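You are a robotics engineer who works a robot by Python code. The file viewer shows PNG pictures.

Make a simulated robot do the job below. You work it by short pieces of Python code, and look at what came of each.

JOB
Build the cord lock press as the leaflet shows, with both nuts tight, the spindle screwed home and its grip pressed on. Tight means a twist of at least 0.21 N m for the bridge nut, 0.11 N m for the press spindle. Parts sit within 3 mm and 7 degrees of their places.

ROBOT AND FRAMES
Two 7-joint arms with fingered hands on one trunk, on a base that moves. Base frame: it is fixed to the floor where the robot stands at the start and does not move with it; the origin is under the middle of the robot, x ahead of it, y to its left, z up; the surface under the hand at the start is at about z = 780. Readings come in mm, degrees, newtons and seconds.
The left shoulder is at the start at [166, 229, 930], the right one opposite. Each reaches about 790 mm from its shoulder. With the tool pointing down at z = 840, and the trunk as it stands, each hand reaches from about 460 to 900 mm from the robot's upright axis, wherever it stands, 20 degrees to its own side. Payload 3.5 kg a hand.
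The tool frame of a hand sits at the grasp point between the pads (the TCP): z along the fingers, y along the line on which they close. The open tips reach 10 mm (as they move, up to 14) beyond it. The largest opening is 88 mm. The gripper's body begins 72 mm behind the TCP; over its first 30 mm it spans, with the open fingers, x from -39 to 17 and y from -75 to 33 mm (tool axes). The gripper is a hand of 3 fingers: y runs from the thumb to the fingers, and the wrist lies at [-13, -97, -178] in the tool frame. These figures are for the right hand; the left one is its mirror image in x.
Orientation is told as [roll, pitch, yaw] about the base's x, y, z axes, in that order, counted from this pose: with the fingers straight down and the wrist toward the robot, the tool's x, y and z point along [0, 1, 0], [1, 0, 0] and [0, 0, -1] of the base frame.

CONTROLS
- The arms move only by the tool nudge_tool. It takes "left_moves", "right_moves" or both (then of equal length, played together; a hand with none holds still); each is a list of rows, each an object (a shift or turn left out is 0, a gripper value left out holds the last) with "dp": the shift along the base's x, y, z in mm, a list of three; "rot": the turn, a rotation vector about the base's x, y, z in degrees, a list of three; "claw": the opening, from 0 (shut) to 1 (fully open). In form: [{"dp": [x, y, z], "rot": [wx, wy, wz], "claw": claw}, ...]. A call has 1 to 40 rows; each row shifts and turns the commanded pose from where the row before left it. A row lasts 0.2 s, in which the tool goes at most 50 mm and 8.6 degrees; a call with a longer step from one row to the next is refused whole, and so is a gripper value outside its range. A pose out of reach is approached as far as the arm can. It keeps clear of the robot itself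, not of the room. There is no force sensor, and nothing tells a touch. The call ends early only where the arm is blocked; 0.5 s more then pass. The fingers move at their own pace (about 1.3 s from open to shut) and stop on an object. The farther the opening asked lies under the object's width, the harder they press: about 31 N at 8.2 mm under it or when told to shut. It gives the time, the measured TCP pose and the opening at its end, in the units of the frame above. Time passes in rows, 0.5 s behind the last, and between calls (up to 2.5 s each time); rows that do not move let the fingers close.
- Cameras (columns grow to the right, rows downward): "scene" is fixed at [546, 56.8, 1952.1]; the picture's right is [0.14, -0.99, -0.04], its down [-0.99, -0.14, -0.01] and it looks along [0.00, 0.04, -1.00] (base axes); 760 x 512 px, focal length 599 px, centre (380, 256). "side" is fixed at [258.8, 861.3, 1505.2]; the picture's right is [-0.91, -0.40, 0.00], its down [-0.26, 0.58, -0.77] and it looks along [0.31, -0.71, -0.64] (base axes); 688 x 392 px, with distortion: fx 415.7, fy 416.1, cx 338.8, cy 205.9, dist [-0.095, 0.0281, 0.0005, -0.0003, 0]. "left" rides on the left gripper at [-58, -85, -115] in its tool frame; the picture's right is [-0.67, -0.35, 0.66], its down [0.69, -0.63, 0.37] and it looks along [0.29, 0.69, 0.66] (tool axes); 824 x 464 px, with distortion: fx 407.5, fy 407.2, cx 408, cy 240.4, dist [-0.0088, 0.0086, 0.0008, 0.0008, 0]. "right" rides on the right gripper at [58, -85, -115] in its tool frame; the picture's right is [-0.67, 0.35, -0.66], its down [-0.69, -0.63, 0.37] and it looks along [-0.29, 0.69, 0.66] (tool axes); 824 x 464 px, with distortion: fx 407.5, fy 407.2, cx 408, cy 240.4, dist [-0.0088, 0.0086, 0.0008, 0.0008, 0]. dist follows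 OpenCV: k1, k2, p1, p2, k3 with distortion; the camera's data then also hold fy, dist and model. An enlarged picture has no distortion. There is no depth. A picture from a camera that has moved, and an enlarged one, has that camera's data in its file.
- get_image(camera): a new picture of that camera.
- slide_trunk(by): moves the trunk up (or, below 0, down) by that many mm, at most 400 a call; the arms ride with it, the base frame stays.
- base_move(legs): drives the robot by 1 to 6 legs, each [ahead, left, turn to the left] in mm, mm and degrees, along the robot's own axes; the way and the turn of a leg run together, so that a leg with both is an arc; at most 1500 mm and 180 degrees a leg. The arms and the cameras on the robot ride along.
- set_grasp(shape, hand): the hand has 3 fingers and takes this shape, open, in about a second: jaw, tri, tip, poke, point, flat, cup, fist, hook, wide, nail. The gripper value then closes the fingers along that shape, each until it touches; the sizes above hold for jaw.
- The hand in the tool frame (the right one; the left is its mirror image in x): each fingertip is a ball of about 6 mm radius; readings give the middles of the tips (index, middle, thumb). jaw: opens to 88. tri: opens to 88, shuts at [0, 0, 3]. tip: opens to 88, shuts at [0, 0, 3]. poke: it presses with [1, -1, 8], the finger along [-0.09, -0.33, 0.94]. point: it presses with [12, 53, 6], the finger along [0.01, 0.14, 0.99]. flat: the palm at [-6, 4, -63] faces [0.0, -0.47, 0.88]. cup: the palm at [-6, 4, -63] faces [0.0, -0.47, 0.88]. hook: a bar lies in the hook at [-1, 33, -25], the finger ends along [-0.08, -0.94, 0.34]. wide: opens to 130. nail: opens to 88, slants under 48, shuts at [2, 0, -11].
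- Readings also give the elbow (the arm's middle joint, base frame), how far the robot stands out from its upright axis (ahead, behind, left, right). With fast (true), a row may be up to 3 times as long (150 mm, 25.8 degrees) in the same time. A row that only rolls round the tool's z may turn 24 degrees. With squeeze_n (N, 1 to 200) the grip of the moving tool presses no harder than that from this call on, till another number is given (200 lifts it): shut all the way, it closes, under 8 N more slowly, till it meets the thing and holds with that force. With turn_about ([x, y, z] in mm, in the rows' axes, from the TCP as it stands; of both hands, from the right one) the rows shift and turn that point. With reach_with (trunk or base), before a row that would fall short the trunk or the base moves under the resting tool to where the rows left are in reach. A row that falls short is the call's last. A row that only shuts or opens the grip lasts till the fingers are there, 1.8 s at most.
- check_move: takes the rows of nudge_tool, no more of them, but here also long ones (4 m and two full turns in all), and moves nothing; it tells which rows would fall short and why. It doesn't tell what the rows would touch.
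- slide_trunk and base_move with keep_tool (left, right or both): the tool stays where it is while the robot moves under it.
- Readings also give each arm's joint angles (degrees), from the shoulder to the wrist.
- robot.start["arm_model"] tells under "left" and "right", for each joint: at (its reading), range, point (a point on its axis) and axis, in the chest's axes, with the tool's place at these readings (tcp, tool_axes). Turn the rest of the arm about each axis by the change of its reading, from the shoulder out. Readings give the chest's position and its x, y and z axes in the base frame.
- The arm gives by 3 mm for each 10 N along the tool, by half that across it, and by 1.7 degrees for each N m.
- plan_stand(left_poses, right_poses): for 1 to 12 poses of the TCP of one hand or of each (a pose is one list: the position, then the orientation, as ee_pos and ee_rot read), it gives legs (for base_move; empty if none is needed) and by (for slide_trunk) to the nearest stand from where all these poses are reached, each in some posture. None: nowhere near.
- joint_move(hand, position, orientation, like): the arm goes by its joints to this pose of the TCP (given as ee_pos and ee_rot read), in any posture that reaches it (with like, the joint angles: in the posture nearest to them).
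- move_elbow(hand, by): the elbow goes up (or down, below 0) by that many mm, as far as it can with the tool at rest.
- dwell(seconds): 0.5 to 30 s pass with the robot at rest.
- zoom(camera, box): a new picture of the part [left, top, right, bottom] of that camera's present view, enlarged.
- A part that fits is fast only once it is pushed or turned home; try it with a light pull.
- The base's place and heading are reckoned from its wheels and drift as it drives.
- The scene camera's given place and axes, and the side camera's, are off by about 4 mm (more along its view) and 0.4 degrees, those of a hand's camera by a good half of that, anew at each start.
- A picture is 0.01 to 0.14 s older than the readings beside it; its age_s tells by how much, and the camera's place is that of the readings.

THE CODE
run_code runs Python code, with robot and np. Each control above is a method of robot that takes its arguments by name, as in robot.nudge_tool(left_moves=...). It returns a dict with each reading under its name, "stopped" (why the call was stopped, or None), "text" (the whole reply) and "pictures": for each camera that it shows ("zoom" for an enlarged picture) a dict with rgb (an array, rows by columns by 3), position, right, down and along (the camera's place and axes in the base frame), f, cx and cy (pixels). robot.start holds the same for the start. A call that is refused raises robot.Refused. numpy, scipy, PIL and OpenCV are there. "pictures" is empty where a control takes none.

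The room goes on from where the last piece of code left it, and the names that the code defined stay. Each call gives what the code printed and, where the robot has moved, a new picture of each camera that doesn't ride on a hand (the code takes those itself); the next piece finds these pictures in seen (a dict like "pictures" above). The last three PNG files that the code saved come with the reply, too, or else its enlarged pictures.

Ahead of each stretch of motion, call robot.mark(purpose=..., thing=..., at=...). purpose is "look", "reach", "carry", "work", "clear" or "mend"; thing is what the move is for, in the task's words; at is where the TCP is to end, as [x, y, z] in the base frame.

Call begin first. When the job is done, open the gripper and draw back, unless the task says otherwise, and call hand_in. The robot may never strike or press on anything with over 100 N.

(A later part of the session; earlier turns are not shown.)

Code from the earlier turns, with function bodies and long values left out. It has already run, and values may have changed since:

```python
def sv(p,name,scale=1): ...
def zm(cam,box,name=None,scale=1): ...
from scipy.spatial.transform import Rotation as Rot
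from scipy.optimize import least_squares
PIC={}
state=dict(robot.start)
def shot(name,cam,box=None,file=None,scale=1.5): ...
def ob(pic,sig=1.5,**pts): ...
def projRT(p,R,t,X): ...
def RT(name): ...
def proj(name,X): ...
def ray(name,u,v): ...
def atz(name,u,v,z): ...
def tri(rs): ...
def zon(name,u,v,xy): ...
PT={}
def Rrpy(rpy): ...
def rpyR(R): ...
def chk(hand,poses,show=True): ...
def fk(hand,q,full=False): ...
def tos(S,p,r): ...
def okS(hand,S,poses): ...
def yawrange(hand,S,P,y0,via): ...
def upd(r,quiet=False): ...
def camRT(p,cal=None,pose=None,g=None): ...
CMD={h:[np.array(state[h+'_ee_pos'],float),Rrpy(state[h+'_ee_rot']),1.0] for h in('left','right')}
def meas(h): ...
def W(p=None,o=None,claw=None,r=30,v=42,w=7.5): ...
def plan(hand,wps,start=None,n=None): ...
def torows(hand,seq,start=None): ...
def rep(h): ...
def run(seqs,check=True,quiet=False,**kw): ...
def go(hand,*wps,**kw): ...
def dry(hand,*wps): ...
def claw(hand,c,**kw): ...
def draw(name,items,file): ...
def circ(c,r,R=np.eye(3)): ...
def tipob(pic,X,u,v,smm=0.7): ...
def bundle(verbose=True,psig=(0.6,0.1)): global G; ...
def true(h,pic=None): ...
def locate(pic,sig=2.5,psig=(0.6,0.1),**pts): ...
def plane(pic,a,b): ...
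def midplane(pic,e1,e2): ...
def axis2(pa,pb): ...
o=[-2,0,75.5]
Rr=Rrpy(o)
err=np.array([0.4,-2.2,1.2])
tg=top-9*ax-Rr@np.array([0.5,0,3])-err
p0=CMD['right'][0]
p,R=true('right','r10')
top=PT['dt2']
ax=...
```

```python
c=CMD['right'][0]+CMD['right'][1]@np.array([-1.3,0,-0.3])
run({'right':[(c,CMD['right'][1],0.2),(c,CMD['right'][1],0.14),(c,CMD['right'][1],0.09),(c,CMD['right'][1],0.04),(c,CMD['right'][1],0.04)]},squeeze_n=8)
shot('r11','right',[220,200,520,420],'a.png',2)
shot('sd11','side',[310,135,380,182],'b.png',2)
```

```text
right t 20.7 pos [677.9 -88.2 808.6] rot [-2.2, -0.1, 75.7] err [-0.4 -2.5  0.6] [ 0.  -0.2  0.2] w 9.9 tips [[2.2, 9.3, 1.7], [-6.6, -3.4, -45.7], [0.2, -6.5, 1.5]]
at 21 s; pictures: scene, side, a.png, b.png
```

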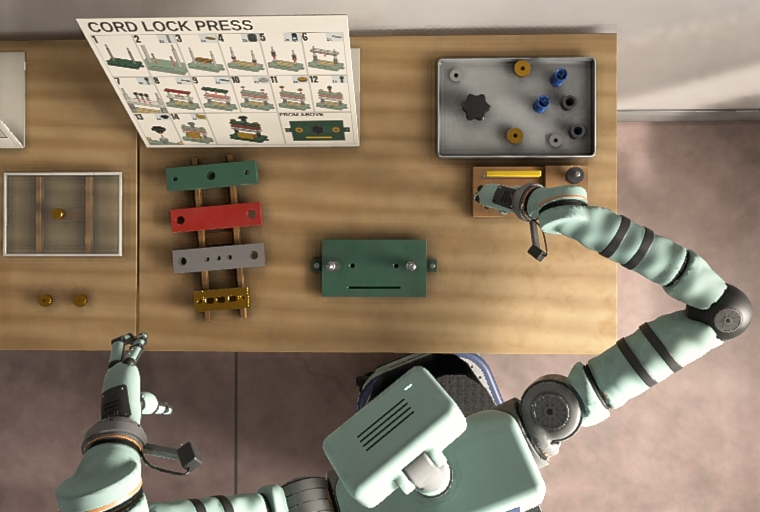

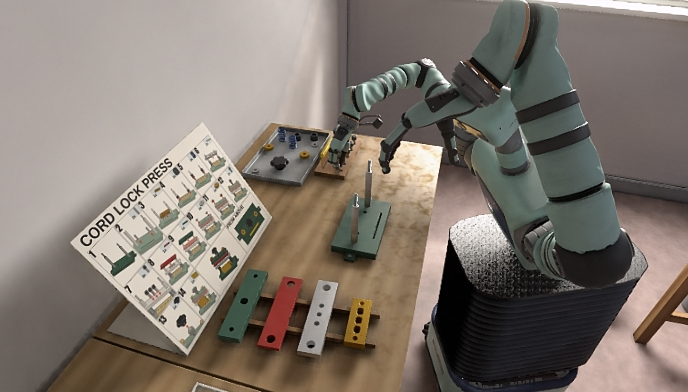

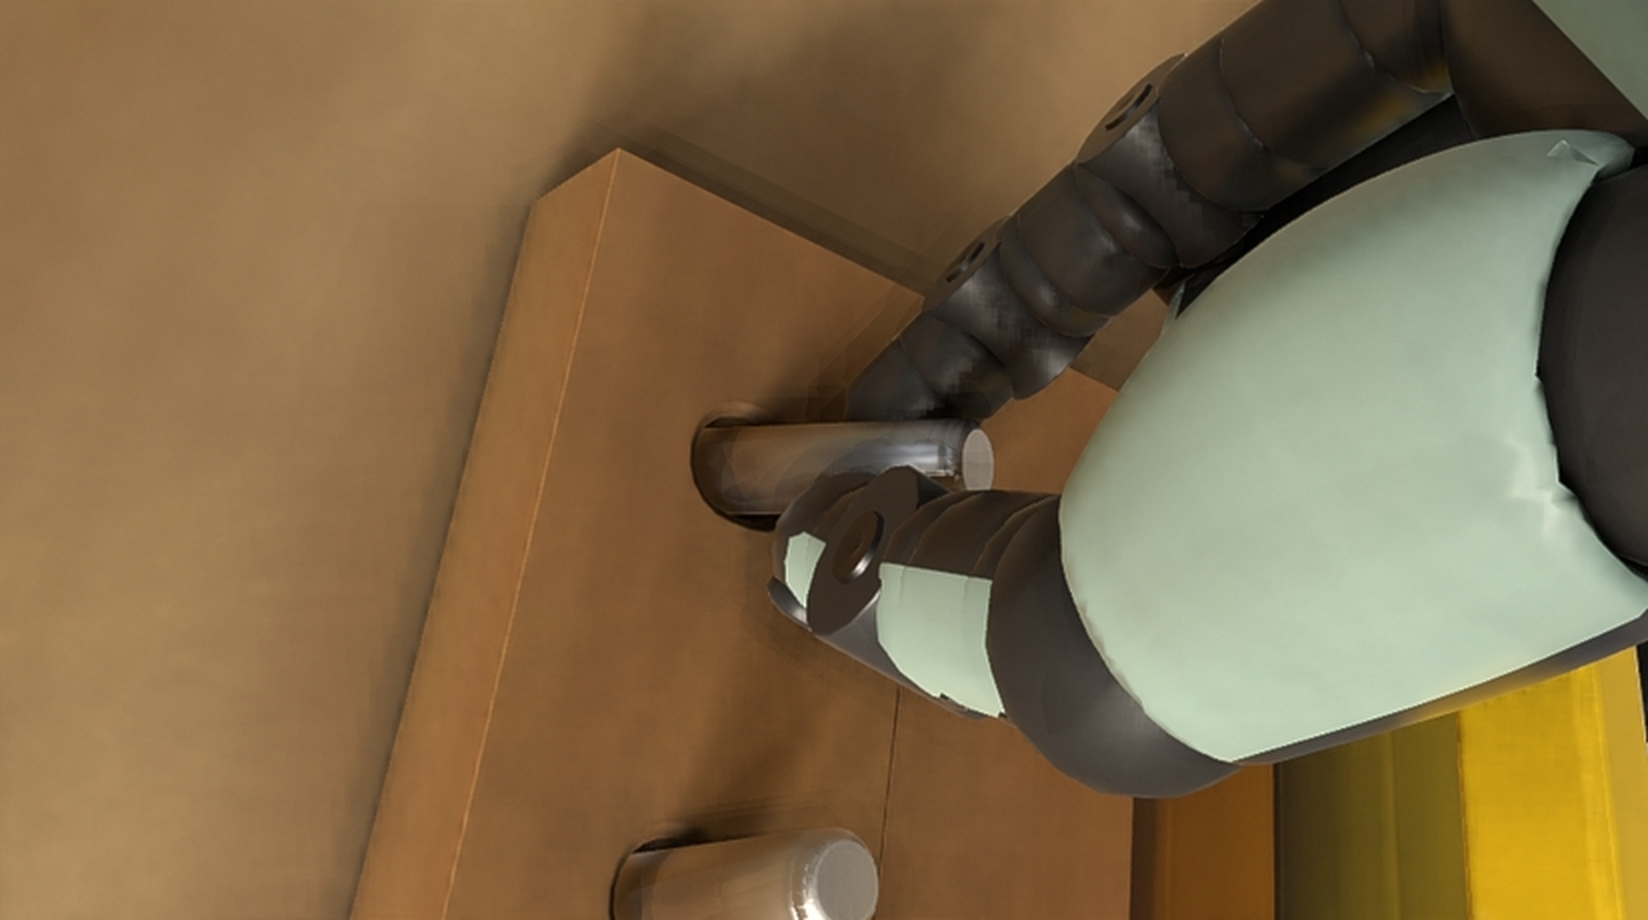

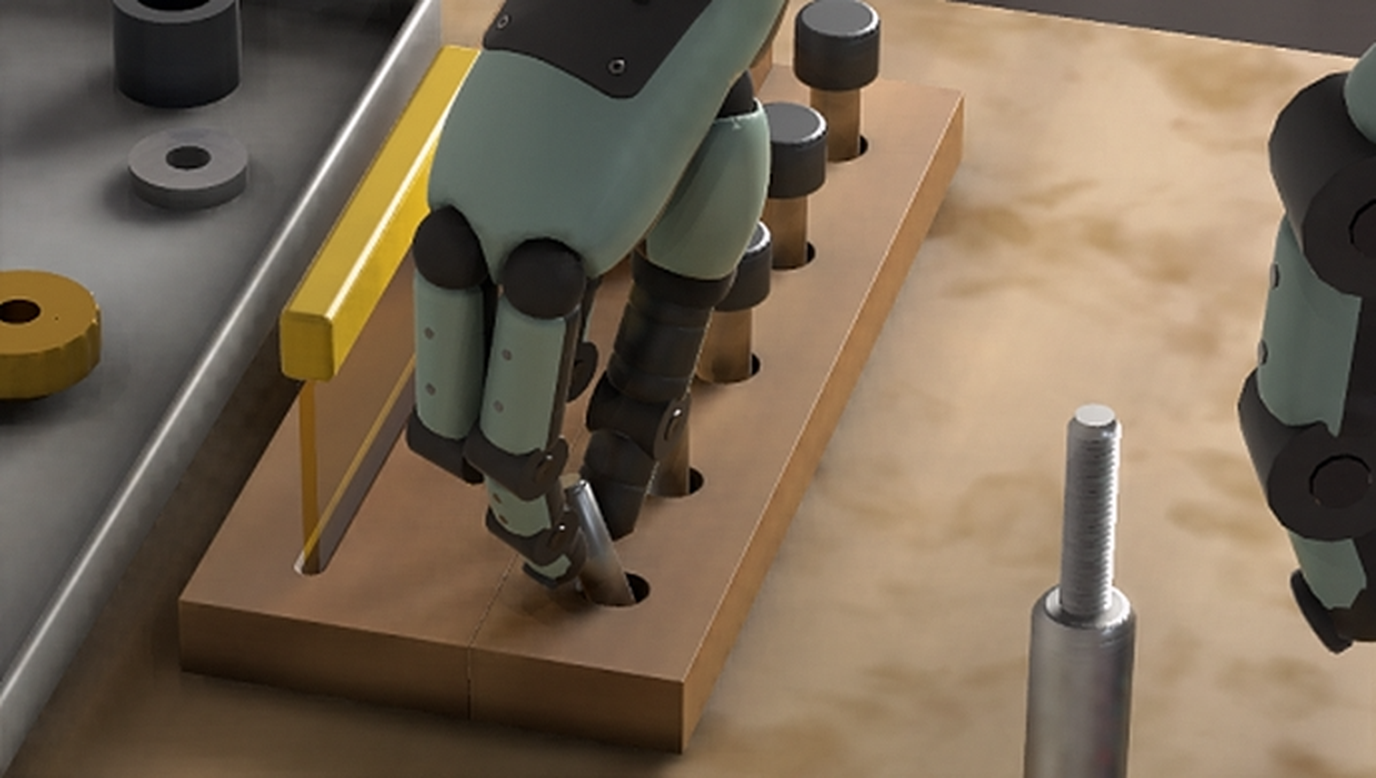

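```python
SHAPE={'right':'tip','left':'jaw'}
def handsph(h,claw_,shape=None,width=None):
    shape=shape or SHAPE[h]
    g=6+max(claw_*88,width or 0)/2
    def chain(pts,name):
        out=[]
        for (a,ra),(b,rb) in zip(pts[:-1],pts[1:]):
            for s in np.linspace(0,1,4): out.append((np.array(a)*(1-s)+np.array(b)*s,ra*(1-s)+rb*s,name))
        return out
    xi=0 if shape in('tip','nail') else 5
    S=chain([((xi,g,3),6),((xi,g*.92+9,-10),7),((xi+1,g*.55+22,-34),8),((3,20,-72),10)],'index')
    if shape in('tip','nail'): S+=chain([((-7,-3,-41),6),((-12,5,-30),7),((-18,32,-32),8),((-20,24,-72),10)],'middle')
    else: S+=chain([((-9,g,3),6),((-11,g*.92+11,-9),7),((-16,g*.55+28,-32),8),((-20,24,-72),10)],'middle')
    S+=chain([((0,-g,3),6.5),((0,-g*.8-14,-15),8),((2,-g*.5-25,-45),11),((3,-38,-72),17)],'thumb')
    for x in(-24,3): S+=chain([((x,14,-82),14),((x*.8-2,-45,-114),15)],'palm')
    S+=chain([((-13,-60,-129),40),((-13,-97,-178),50)],'wrist')
    S+=chain([((64,-93,-124),22),((25,-78,-138),10)],'camera')
    P=np.array([s[0] for s in S],float)
    if h=='left':P[:,0]*=-1
    return P,np.array([s[1] for s in S]),[s[2] for s in S]
def frame():
    c=(PT['sL']+PT['sR'])/2;ey=PT['sL']-PT['sR'];ey[2]=0;ey/=np.linalg.norm(ey);ex=np.array([ey[1],-ey[0],0]);c[2]=PT['hL'][2]
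    return c,ex,ey,np.degrees(np.arctan2(ex[1],ex[0]))
C0,EX,EY,YAW=frame();print(C0,YAW)
OBST={}
def cyl(n,p,r,z0,z1): OBST[n]=('c',np.array(p[:2]),r,z0,z1)
def box(n,p,yaw,hx,hy,z0,z1): OBST[n]=('b',np.array(p[:2]),np.radians(yaw),hx,hy,z0,z1)
for s in 'LR': cyl('col'+s,PT['s'+s],8,780,910);cyl('stud'+s,PT['s'+s],4,900,943)
box('base',C0-EX*5,YAW,55,100,779,798.6);box('table',[650,200],YAW,300,600,700,779)
box('guard',[731.7,-120.2],YAW,5.5,50,795,847.5);box('holder',[709,-164],YAW,47.5,107.5,779,794.6)
cyl('spindle',PT['spT'],15.5,795,845);cyl('spindlepin',PT['spT'],5,795,857)
for n in('p1','p2','p3'):cyl(n,PT[n],8,795,823)
cyl('d2',PT['d2'],4,795,815.5)
for n,r_ in [('c1',13.3),('c2',13.3),('sp1',11.7),('sp2',11.7),('n1',16),('n2',16),('w1',12),('w2',12),('grip',28)]: cyl(n,PT[n],r_,780,PT[n][2])
def dist(o,X):
    if o[0]=='c': dr=np.linalg.norm(X[:,:2]-o[1],axis=1)-o[2]
    else:
        c,s=np.cos(o[2]),np.sin(o[2]);q=(X[:,:2]-o[1])@np.array([[c,-s],[s,c]]);d=np.abs(q)-[o[3],o[4]]
        dr=np.linalg.norm(np.maximum(d,0),axis=1)+np.minimum(d.max(1),0)
    dz=np.maximum(o[-2]-X[:,2],X[:,2]-o[-1])
    return np.hypot(np.maximum(dr,0),np.maximum(dz,0))+np.minimum(np.maximum(dr,dz),0)
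def clear(h,seq,held=None,skip=(),width=None,lim=12,shape=None,start=None):
    res={};prev=start or CMD[h]
    for k,(p,R,c) in enumerate(seq):
        for s in(.33,.66,1):
            pp=prev[0]*(1-s)+p*s;RR=Rot.from_rotvec(Rot.from_matrix(R@prev[1].T).as_rotvec()*s).as_matrix()@prev[1]
            P,r,nm=handsph(h,c,shape,width)
            if held is not None:
                P=np.vstack([P]+[np.array(q[0])[None] for q in held]);r=np.concatenate([r,[q[1] for q in held]]);nm=nm+['held']*len(held)
            X=pp+P@RR.T
            for n,o in OBST.items():
                if n in skip: continue
                d=dist(o,X)-r;i=d.argmin()
                if d[i]<res.get(n,(lim,))[0]:res[n]=(round(float(d[i]),1),nm[i],k)
        prev=(p,R,c)
    print('rows',len(seq),'near:',res)
def test(h,wps,**kw):
    seq=plan(h,wps);clear(h,seq,**kw)
    print(robot.check_move(**{h+'_moves':torows(h,seq)[:40]})['text'].split('\n')[0]);return seq
p0=CMD['right'][0]
for yaw in(15,25,35):
    o=[-25,0,yaw];Rr=Rrpy(o);hov=PT['hR']+[0,0,34]
    seq=test('right',[W(p0+ax*16,v=8,r=8),W(p0+ax*16+[0,5,45],v=20),W([590,75,935],o,r=50),W(hov+[5,3,50],v=25),W(hov,v=14),W(hov+[0,0,-22])],width=8)
```

```text
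[526.76347208 111.47170006 798.55471688] 7.944484289736656
rows 21 near: {'holder': (4.7, 'thumb', 0), 'd2': (6.4, 'thumb', 0), 'guard': (9.4, 'middle', 1), 'base': (2.7, 'thumb', 20)}
every row is in reach
rows 20 near: {'holder': (4.7, 'thumb', 0), 'd2': (6.4, 'thumb', 0), 'guard': (9.5, 'middle', 1), 'colR': (10.9, 'thumb', 15), 'base': (2.7, 'thumb', 19)}
every row is in reach
rows 19 near: {'holder': (4.7, 'thumb', 0), 'd2': (6.4, 'thumb', 0), 'guard': (9.5, 'middle', 1), 'colR': (8.3, 'thumb', 13), 'base': (2.7, 'thumb', 18)}
every row is in reach
at 21 s; pictures: scene, side
```

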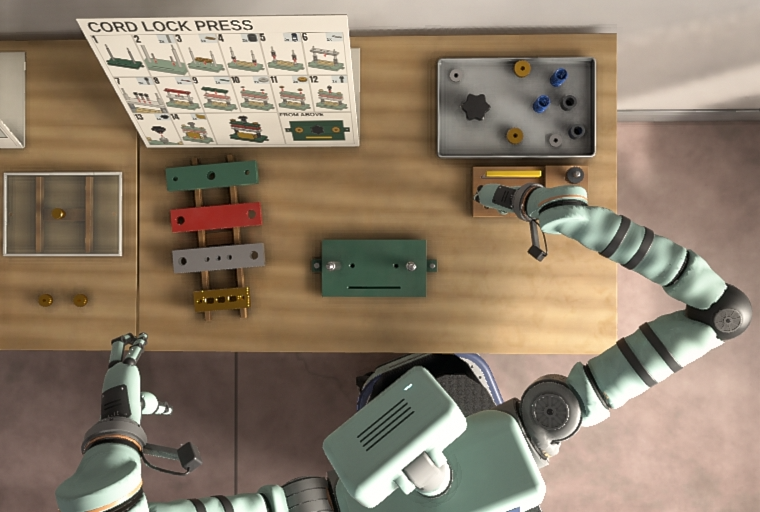

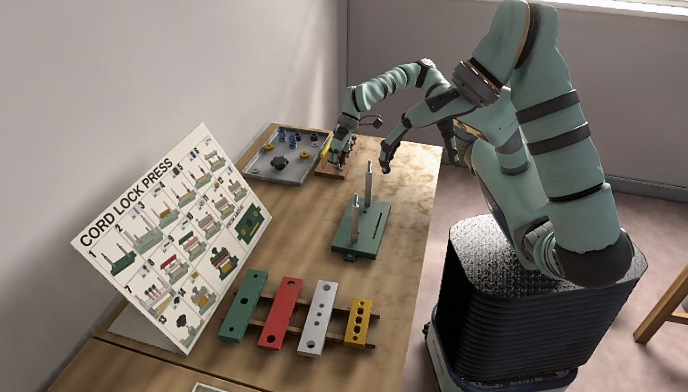

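```python
o=[-25,0,20];Rr=Rrpy(o);hov=PT['hR']+[0,0,31]-Rr@np.array([0.5,1,2])-[0,-1.5,0]
robot.mark(purpose='carry',thing='dowel',at=(hov-[0,0,20]).tolist())
seq=test('right',[W(p0+ax*16,v=8,r=8),W(p0+ax*16+[0,5,45],v=20),W([590,88,940],o,r=50),W(hov+[4,8,50],v=25),W(hov,v=14)],width=8)
run({'right':seq})
shot('r12','right',None,'a.png',2)
shot('sd12','side',[325,185,405,255],'b.png',2)
shot('sc12','scene',[340,225,450,300],'c.png',1.6)
```

```text
rows 21 near: {'holder': (4.6, 'thumb', 0), 'd2': (6.3, 'thumb', 0), 'guard': (9.5, 'middle', 2)}
every row is in reach
right t 26.0 pos [530.8  70.3 833. ] rot [-25.0, 0.0, 19.9] err [-0.6 -1.2  1.4] [ 0.   0.  -0.1] w 7.9 tips [[1.5, 9.1, 2.3], [-7.7, -2.4, -46.0], [1.7, -8.4, 2.4]]
at 26 s; pictures: scene, side, a.png, b.png, c.png
```

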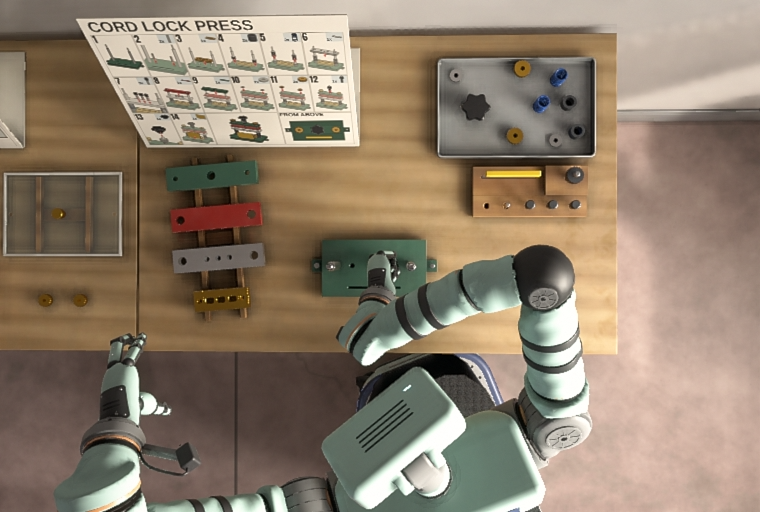

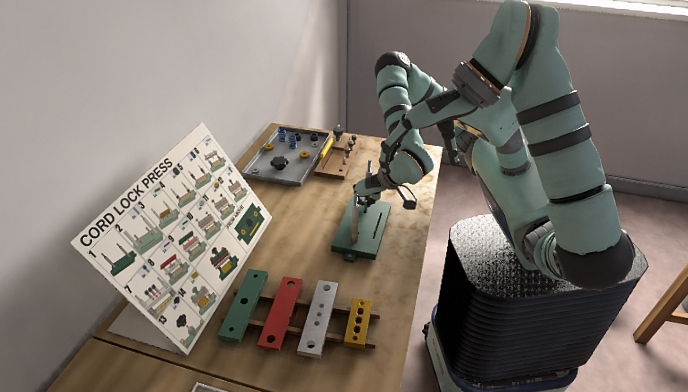

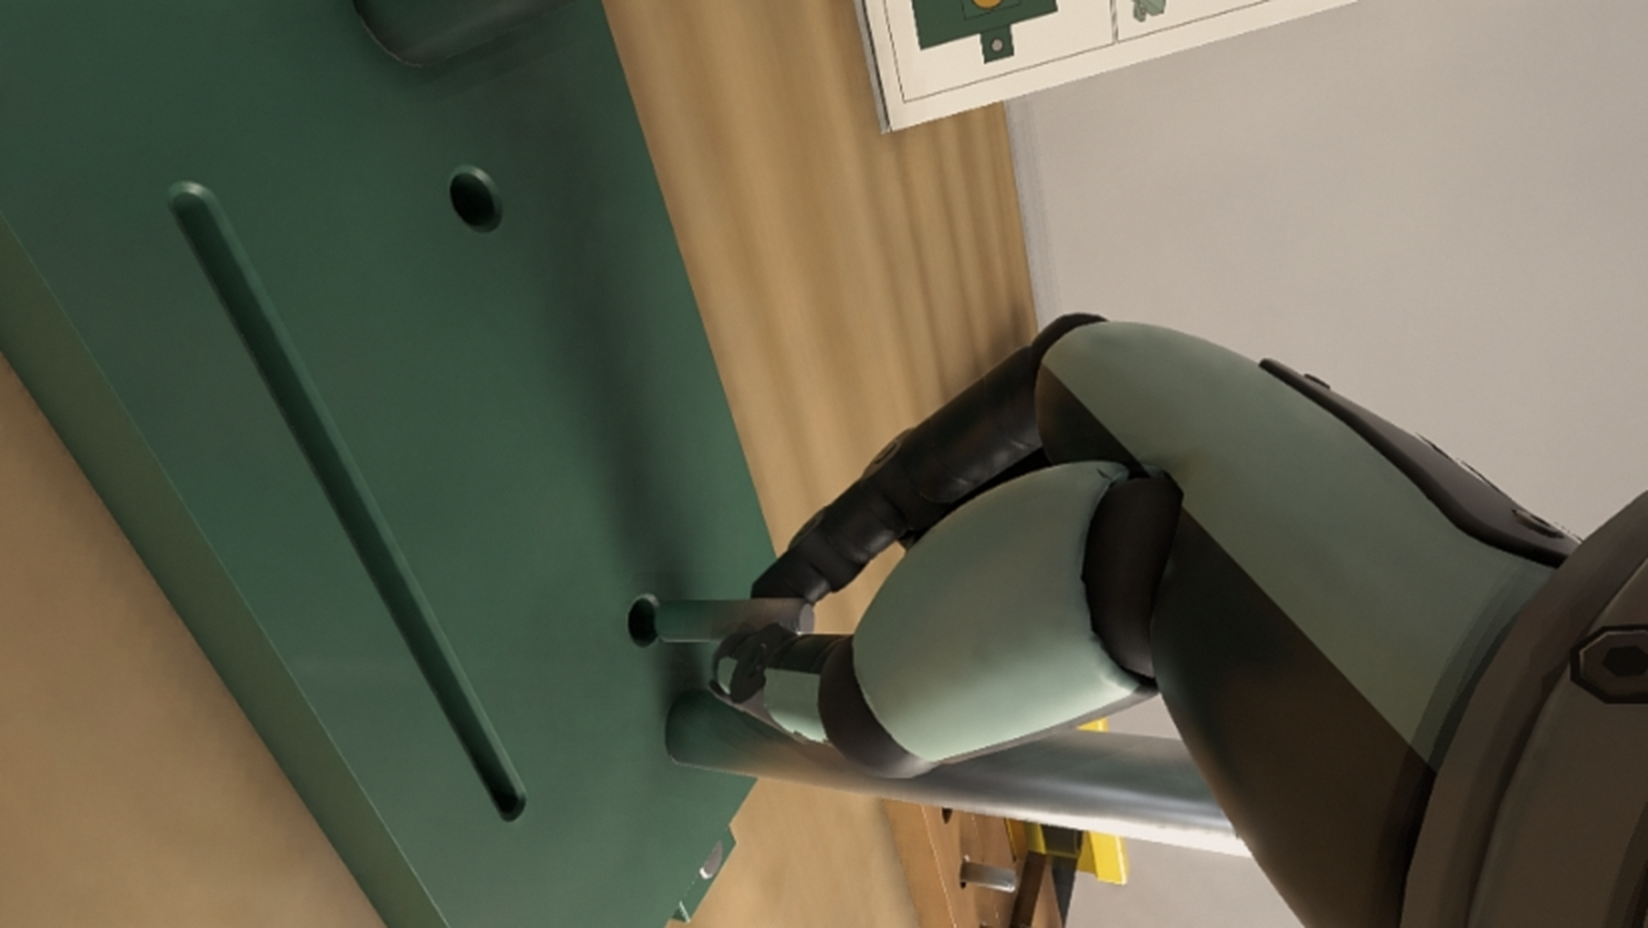

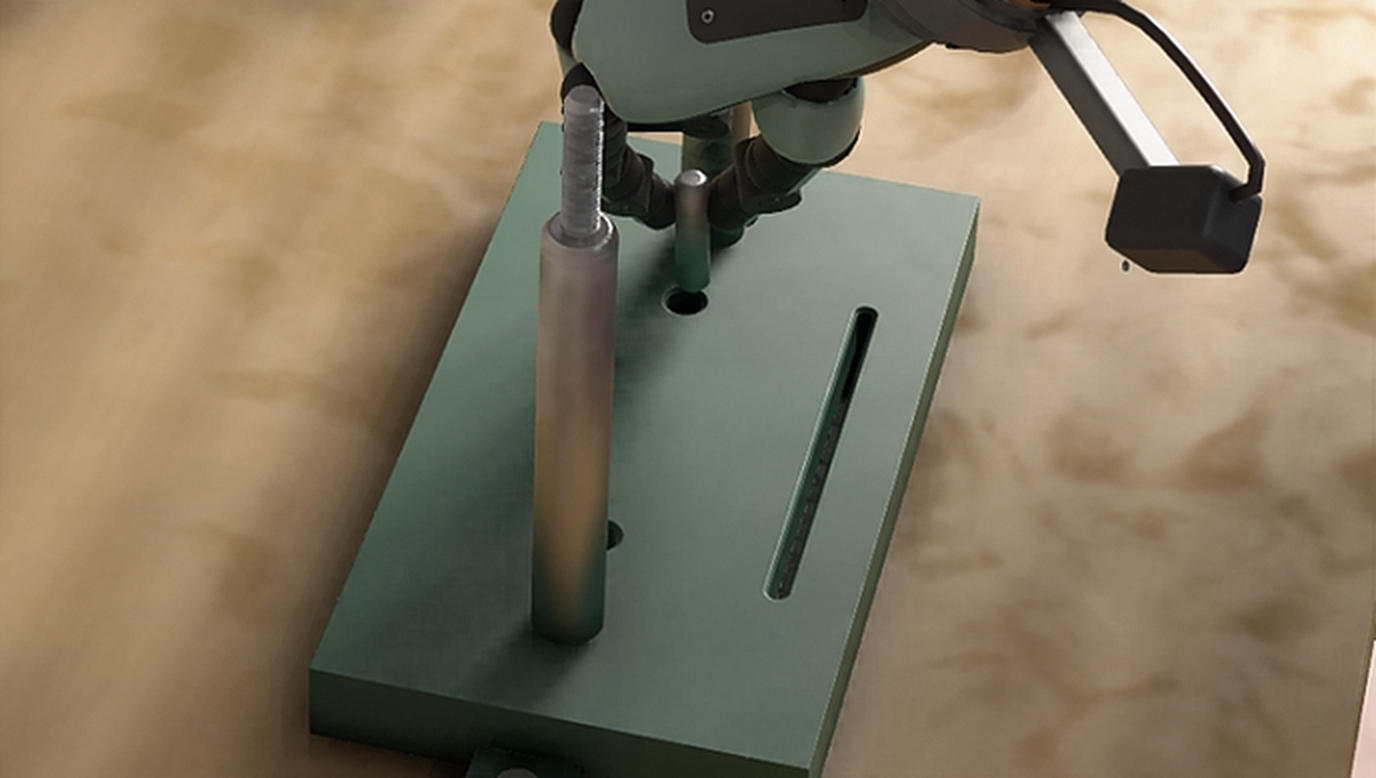

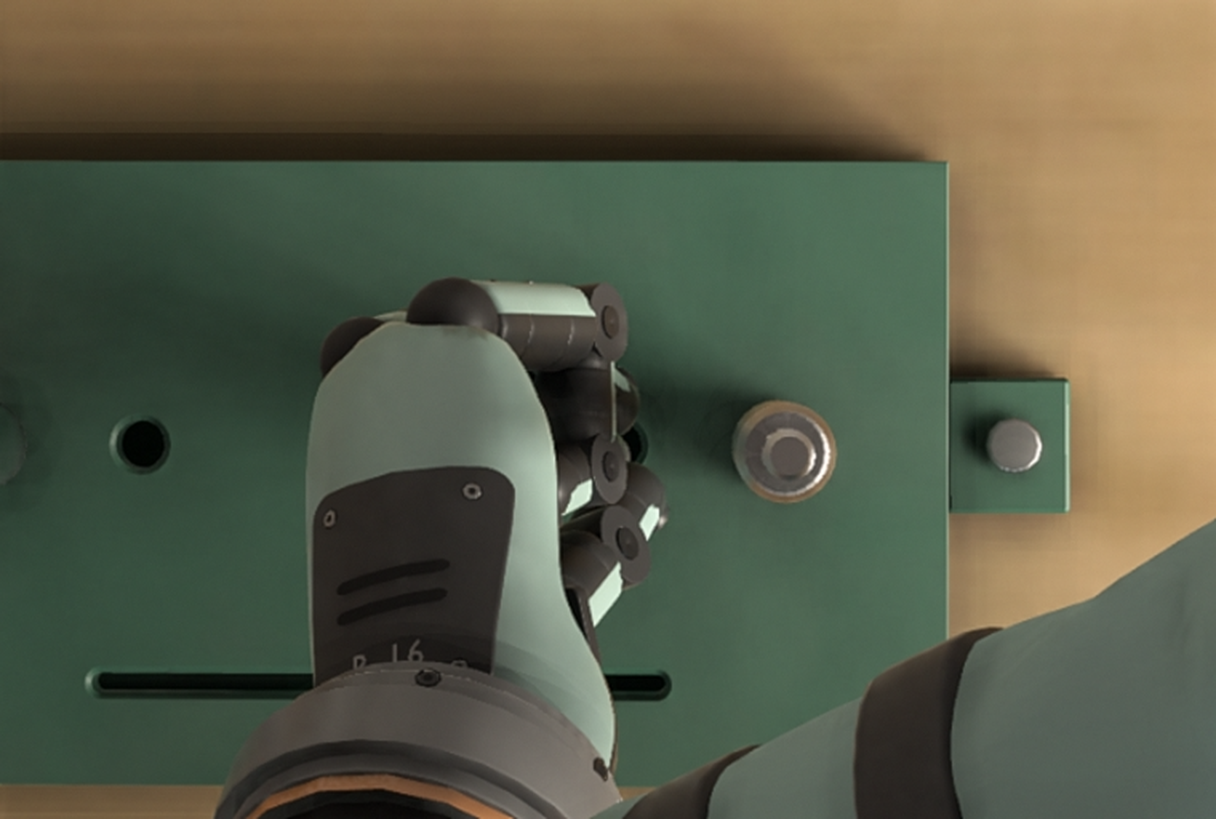

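```python
shot('r12a','right',[290,270,430,350],'a.png',1.6)
shot('sd12a','side',[345,192,385,222],'b.png',1.6)
shot('r12b','right',[70,60,330,206],'c.png',1.6)
```

```text
at 26 s; pictures: a.png, b.png, c.png
```

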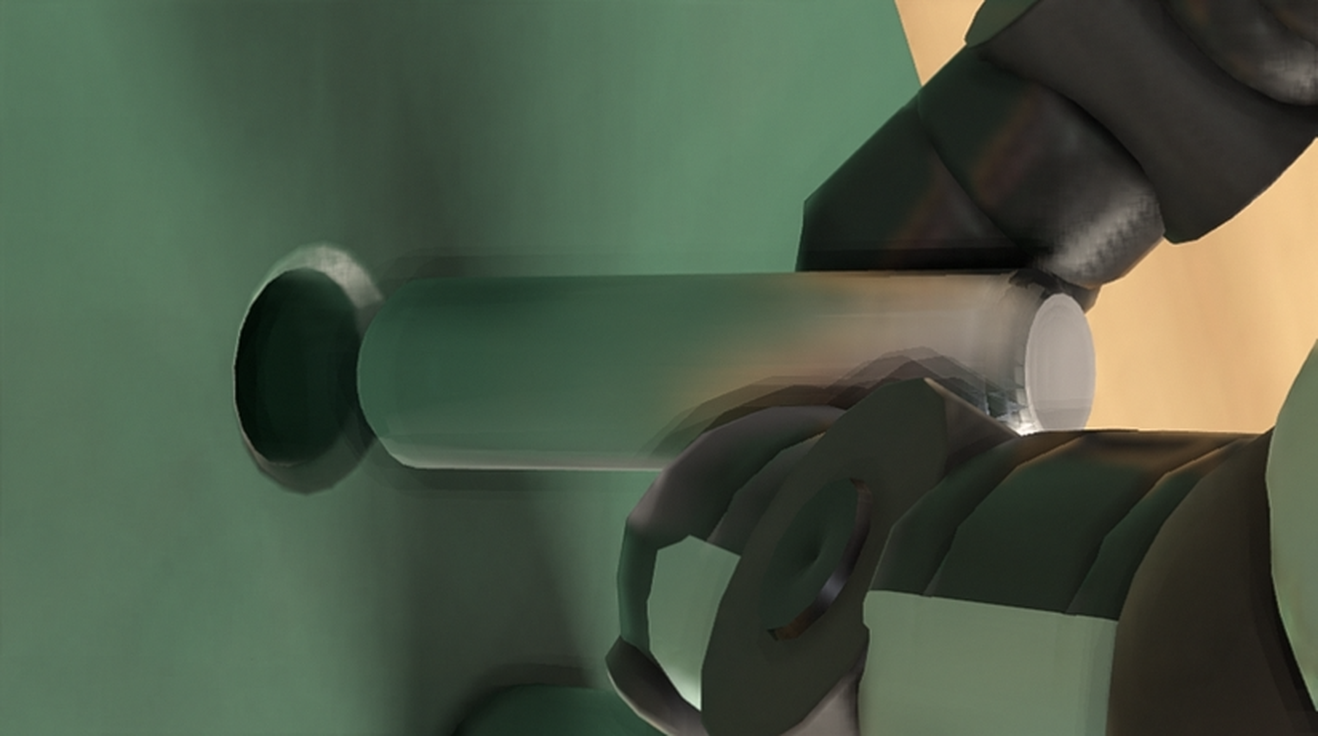

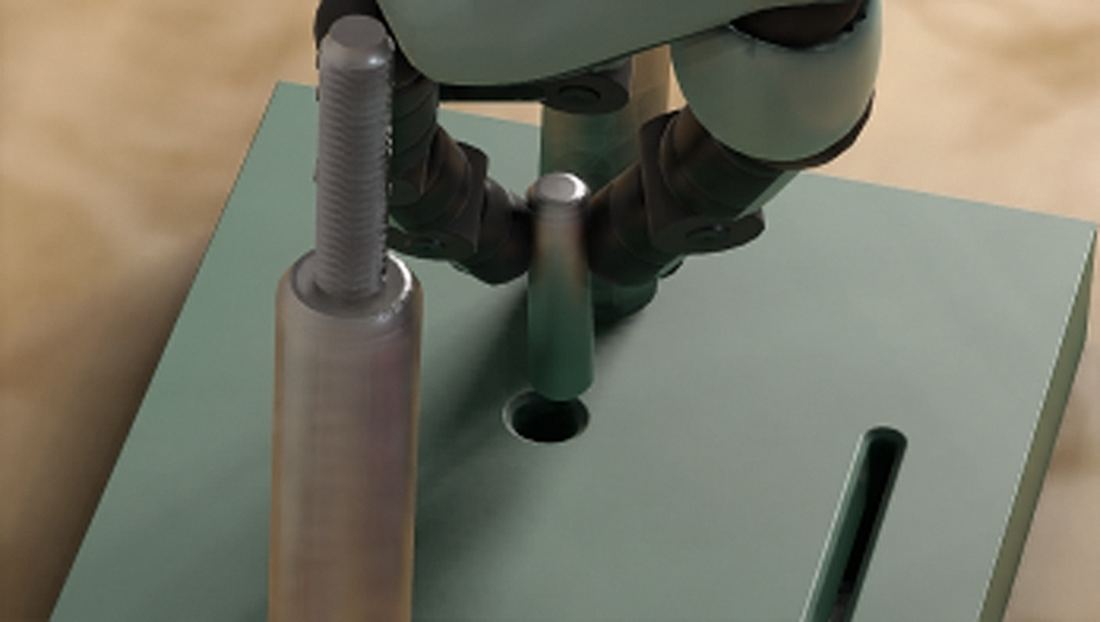

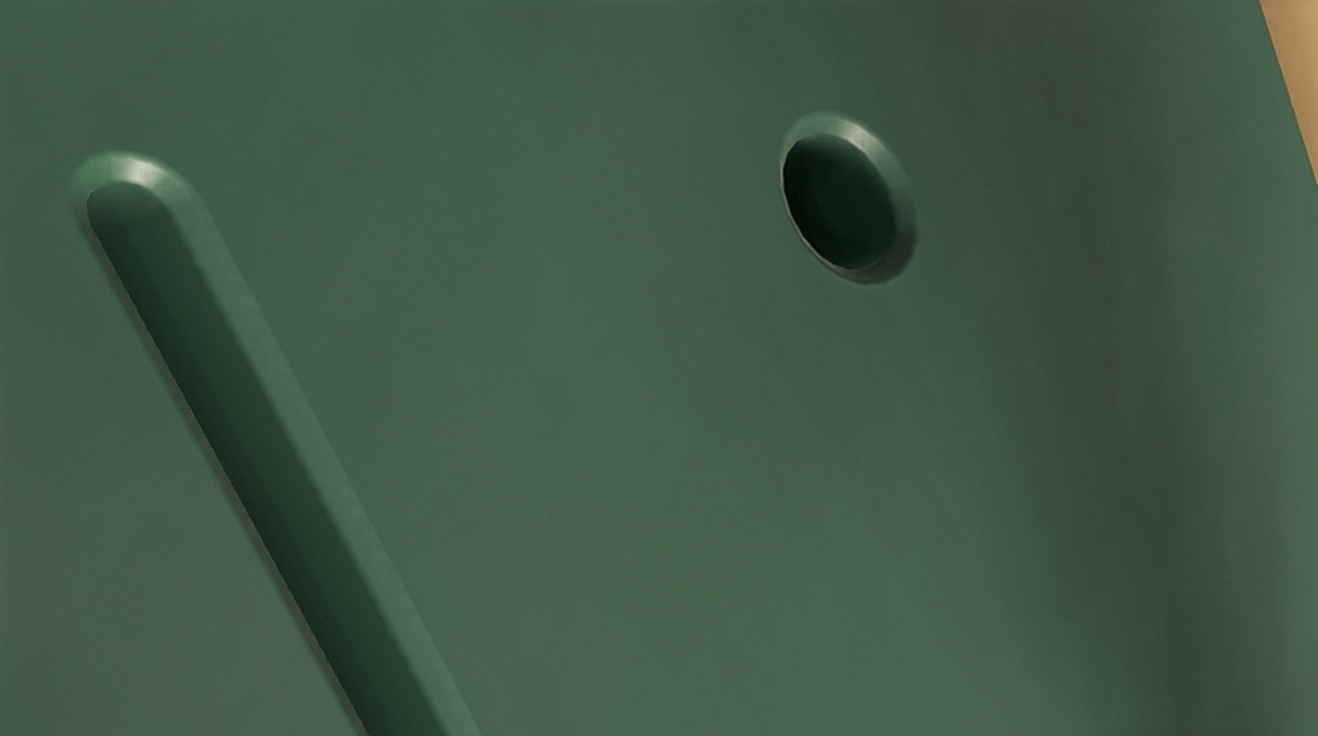

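```python
ob('r12a',4,hR=(311,369));ob('r12b',3,hL=(848,198));ob('sd12a',3,hR=(546,415))
bundle(['hL','hR','sL','sR'],psig=(0.9,0.1))
def fitcyl(top0,r,edges,pts,ax0=(0,0,1),axsig=15):
    # edges: (pic,u,v,sig px) on the outline; pts: (pic,u,v,depth under top,sig)
    def un(x):
        a=np.array([x[3],x[4],1.]);return x[:3],a/np.linalg.norm(a)
    def f(x):
        T,a=un(x);res=[]
        for pic,u,v,sg in edges:
            t,d=ray(pic,u,v);n=np.cross(d,a);n/=np.linalg.norm(n);p=PIC[pic]
            res.append((abs((T-t)@n)-r)/(sg*np.linalg.norm(T-t)/p['f']/p['scale']))
        for pic,u,v,dep,sg in pts: res+=list((proj(pic,T-dep*a)[0]-[u,v])/sg)
        res+=list((x[3:]-np.array(ax0[:2])/ax0[2])/np.radians(axsig));res+=list((T-top0)/10)
        return np.array(res)
    s=least_squares(f,np.r_[top0,np.array(ax0[:2])/ax0[2]]);T,a=un(s.x);sd=np.sqrt(np.diag(np.linalg.inv(s.jac.T@s.jac)))
    print('top',T.round(2),'tilt xy',np.degrees(s.x[3:]).round(1),'sd',sd[:3].round(2),np.degrees(sd[3:]).round(1),'res',s.fun[:-5].round(1));return T,a
T,a=fitcyl(PT['hR']+[-1,0,38],4,[('r12a',420,278,2),('r12a',1010,269,2),('r12a',420,468,2),('r12a',660,469,2),('sd12a',529,215,2),('sd12a',529,380,2),('sd12a',591,215,2),('sd12a',594,380,2)],[('r12a',1060,365,0,3),('sd12a',559,185,0,3)])
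print('foot-hole',T-30*a-PT['hR'],proj('r12a',T-30*a))
draw('r12a',[(circ(T-29*a,4),'yellow'),(circ(T-30*a,3),'yellow'),(circ(PT['hR'],5.4),'red'),(circ(PT['hR']-[0,0,1.2],4.2),'red')],'a.png')
```

```text
cost 33.8 n 236 G [-1.9 -2.4] 0.11
scene [-0.68 -2.32  2.15] [ 0.01   0.035 -0.105] [2.  2.  1.2]
side [-0.47  1.26  3.98] [ 0.131 -0.014  0.017] [1.9 1.7 1.8]
left [-1.53  1.58 -1.33] [-0.081 -0.195  0.156] [1.2 1.1 1.2]
right [ 1.21 -0.46  3.39] [-0.012 -0.234 -0.006] [0.6 0.5 0.8]
 pose ('right', 12) [ 0.33  0.33 -0.01] [-0.01  0.01 -0.01]
 pose ('right', 14) [-0.32 -0.76  0.41] [ 0.03 -0.01  0.  ]
hL [520.7 153.  799. ] [0.7 0.6 0.7]
hR [532.2  69.7 799. ] [0.6 0.6 0.7]
sL [516.8 180.6 943. ] [0.7 0.6 0.9]
sR [536.2  42.  943. ] [0.6 0.6 0.9]
top [531.23  71.92 838.14] tilt xy [2.4 1.6] sd [0.24 0.15 0.2 ] [0.7 0.4] res [-0.3 -1.2  0.  -0.7 -0.9  0.3 -0.5  0.4  0.3  1.5  0.1  0.9]
foot-hole [-2.20596136  1.36048647  9.17052312] [[437.74615851 372.20330356]]
at 26 s; pictures: a.png
```

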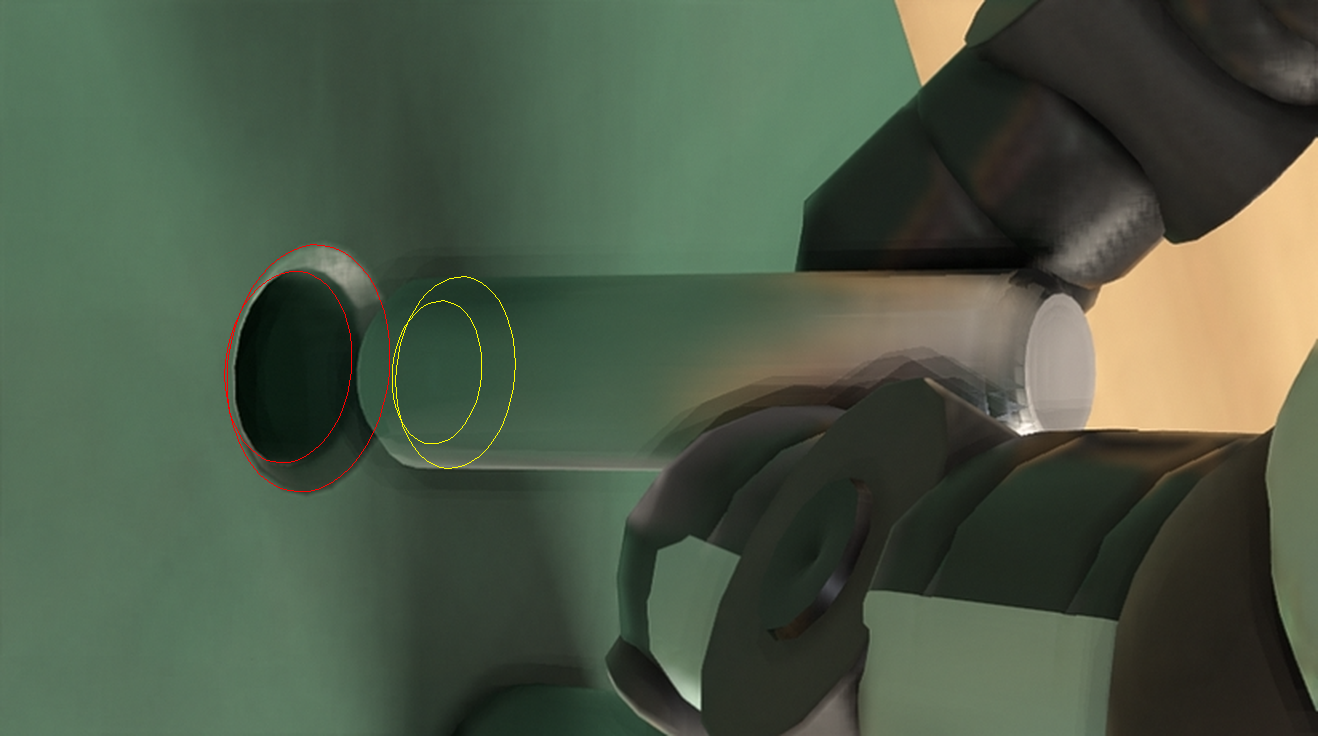

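```python
def rot2(a,b):
    v=np.cross(a,b);s=np.linalg.norm(v);return np.eye(3) if s<1e-9 else Rot.from_rotvec(v/s*np.arctan2(s,np.dot(a,b))).as_matrix()
def aligned(h,pic,P,target,dR=np.eye(3)):
    p,R=true(h,pic);return CMD[h][0]+np.array(target)+dR@(p-P)-p,dR@CMD[h][1]
Z=np.array([0,0,1.])
p,R=true('right','r12a');HELD=dict(P=R.T@(T-32*a-p),a=R.T@a);print(HELD)
c,Rc=aligned('right','r12a',T-32*a,PT['hR']+[0,0,1.0],rot2(a,Z))
go('right',W(c,Rc,v=3,w=1.5))
shot('r13a','right',[290,270,430,350],'a.png',1.6)
shot('sd13a','side',[345,192,385,222],'b.png',1.6)
```

```text
{'P': array([11.54586496, -1.31100477, 23.70052099]), 'a': array([-0.4109371 ,  0.04872801, -0.91036052])}
right t 27.1 pos [531.3  67.9 825.3] rot [-24.4, -2.9, 20.0] err [-1.3 -1.6 -0.1] [-0.  -0.1  0. ] w 7.9 tips [[1.5, 9.1, 2.3], [-7.7, -2.4, -46.0], [1.7, -8.4, 2.4]]
at 27 s; pictures: scene, side, a.png, b.png
```

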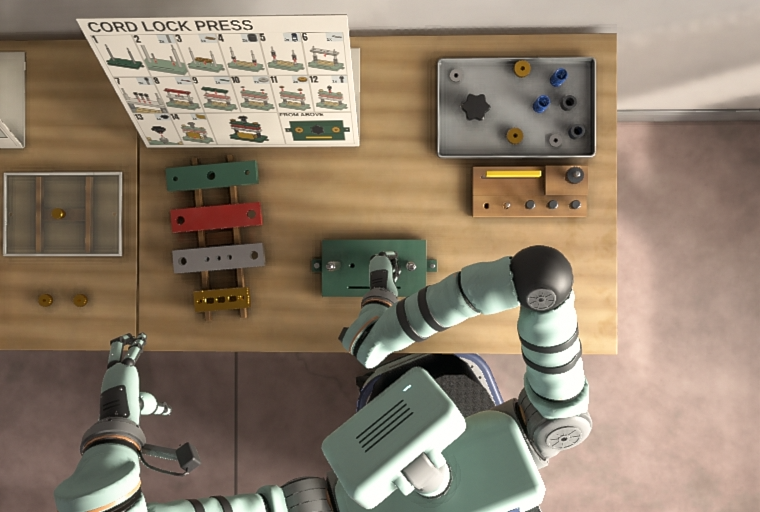

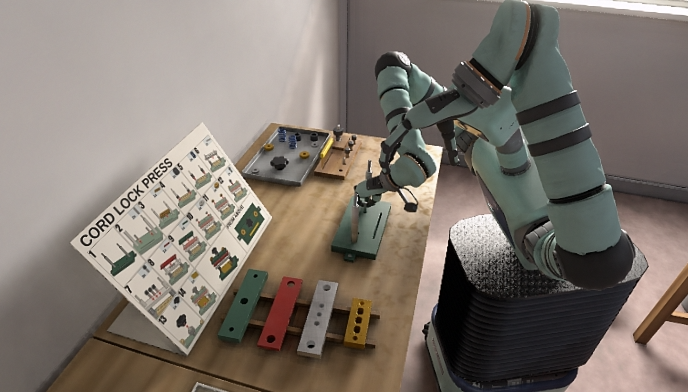

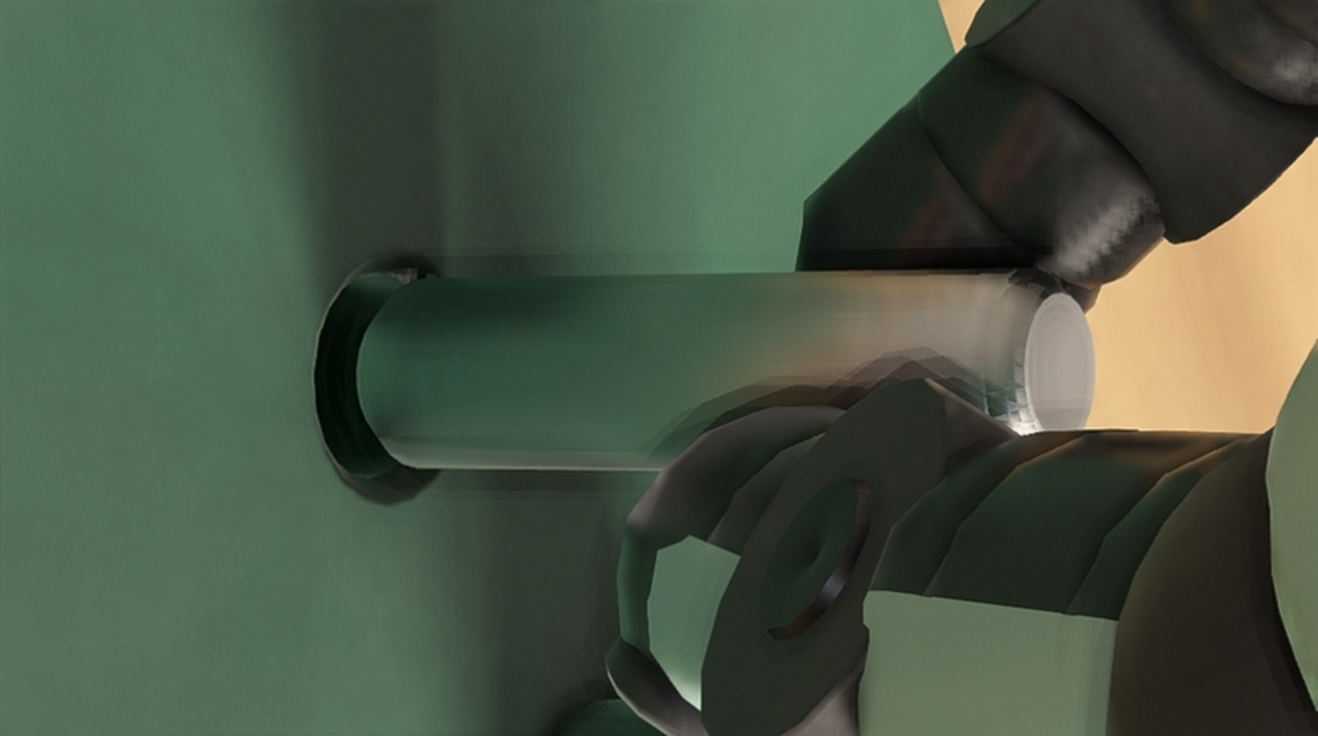

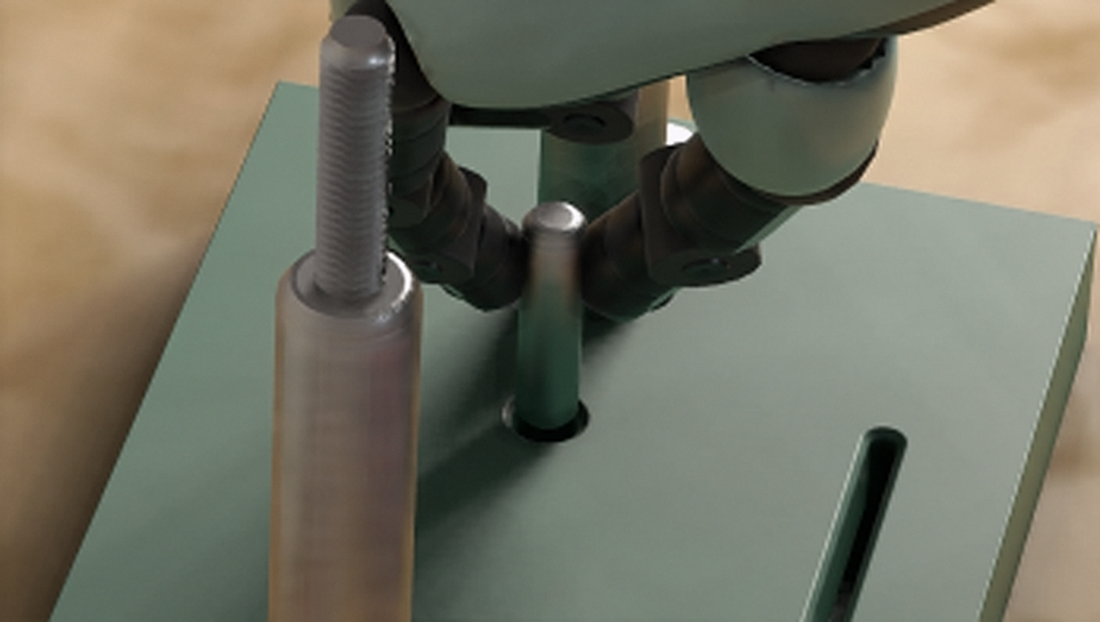

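```python
c=CMD['right'][0]+[0.15,-0.15,-13]
robot.mark(purpose='work',thing='dowel',at=c.tolist())
go('right',W(c,v=2.5))
shot('r14a','right',[290,270,430,350],'a.png',1.6)
shot('sd14a','side',[345,192,385,222],'b.png',1.6)
```

```text
right t 28.8 pos [531.2  67.4 813.9] rot [-24.4, -2.9, 20.0] err [-1.6 -1.9  1.5] [-0.  -0.1  0. ] w 8.0 tips [[1.5, 9.1, 2.3], [-7.7, -2.4, -46.0], [0.2, -7.3, 2.1]]
at 29 s; pictures: scene, side, a.png, b.png
```

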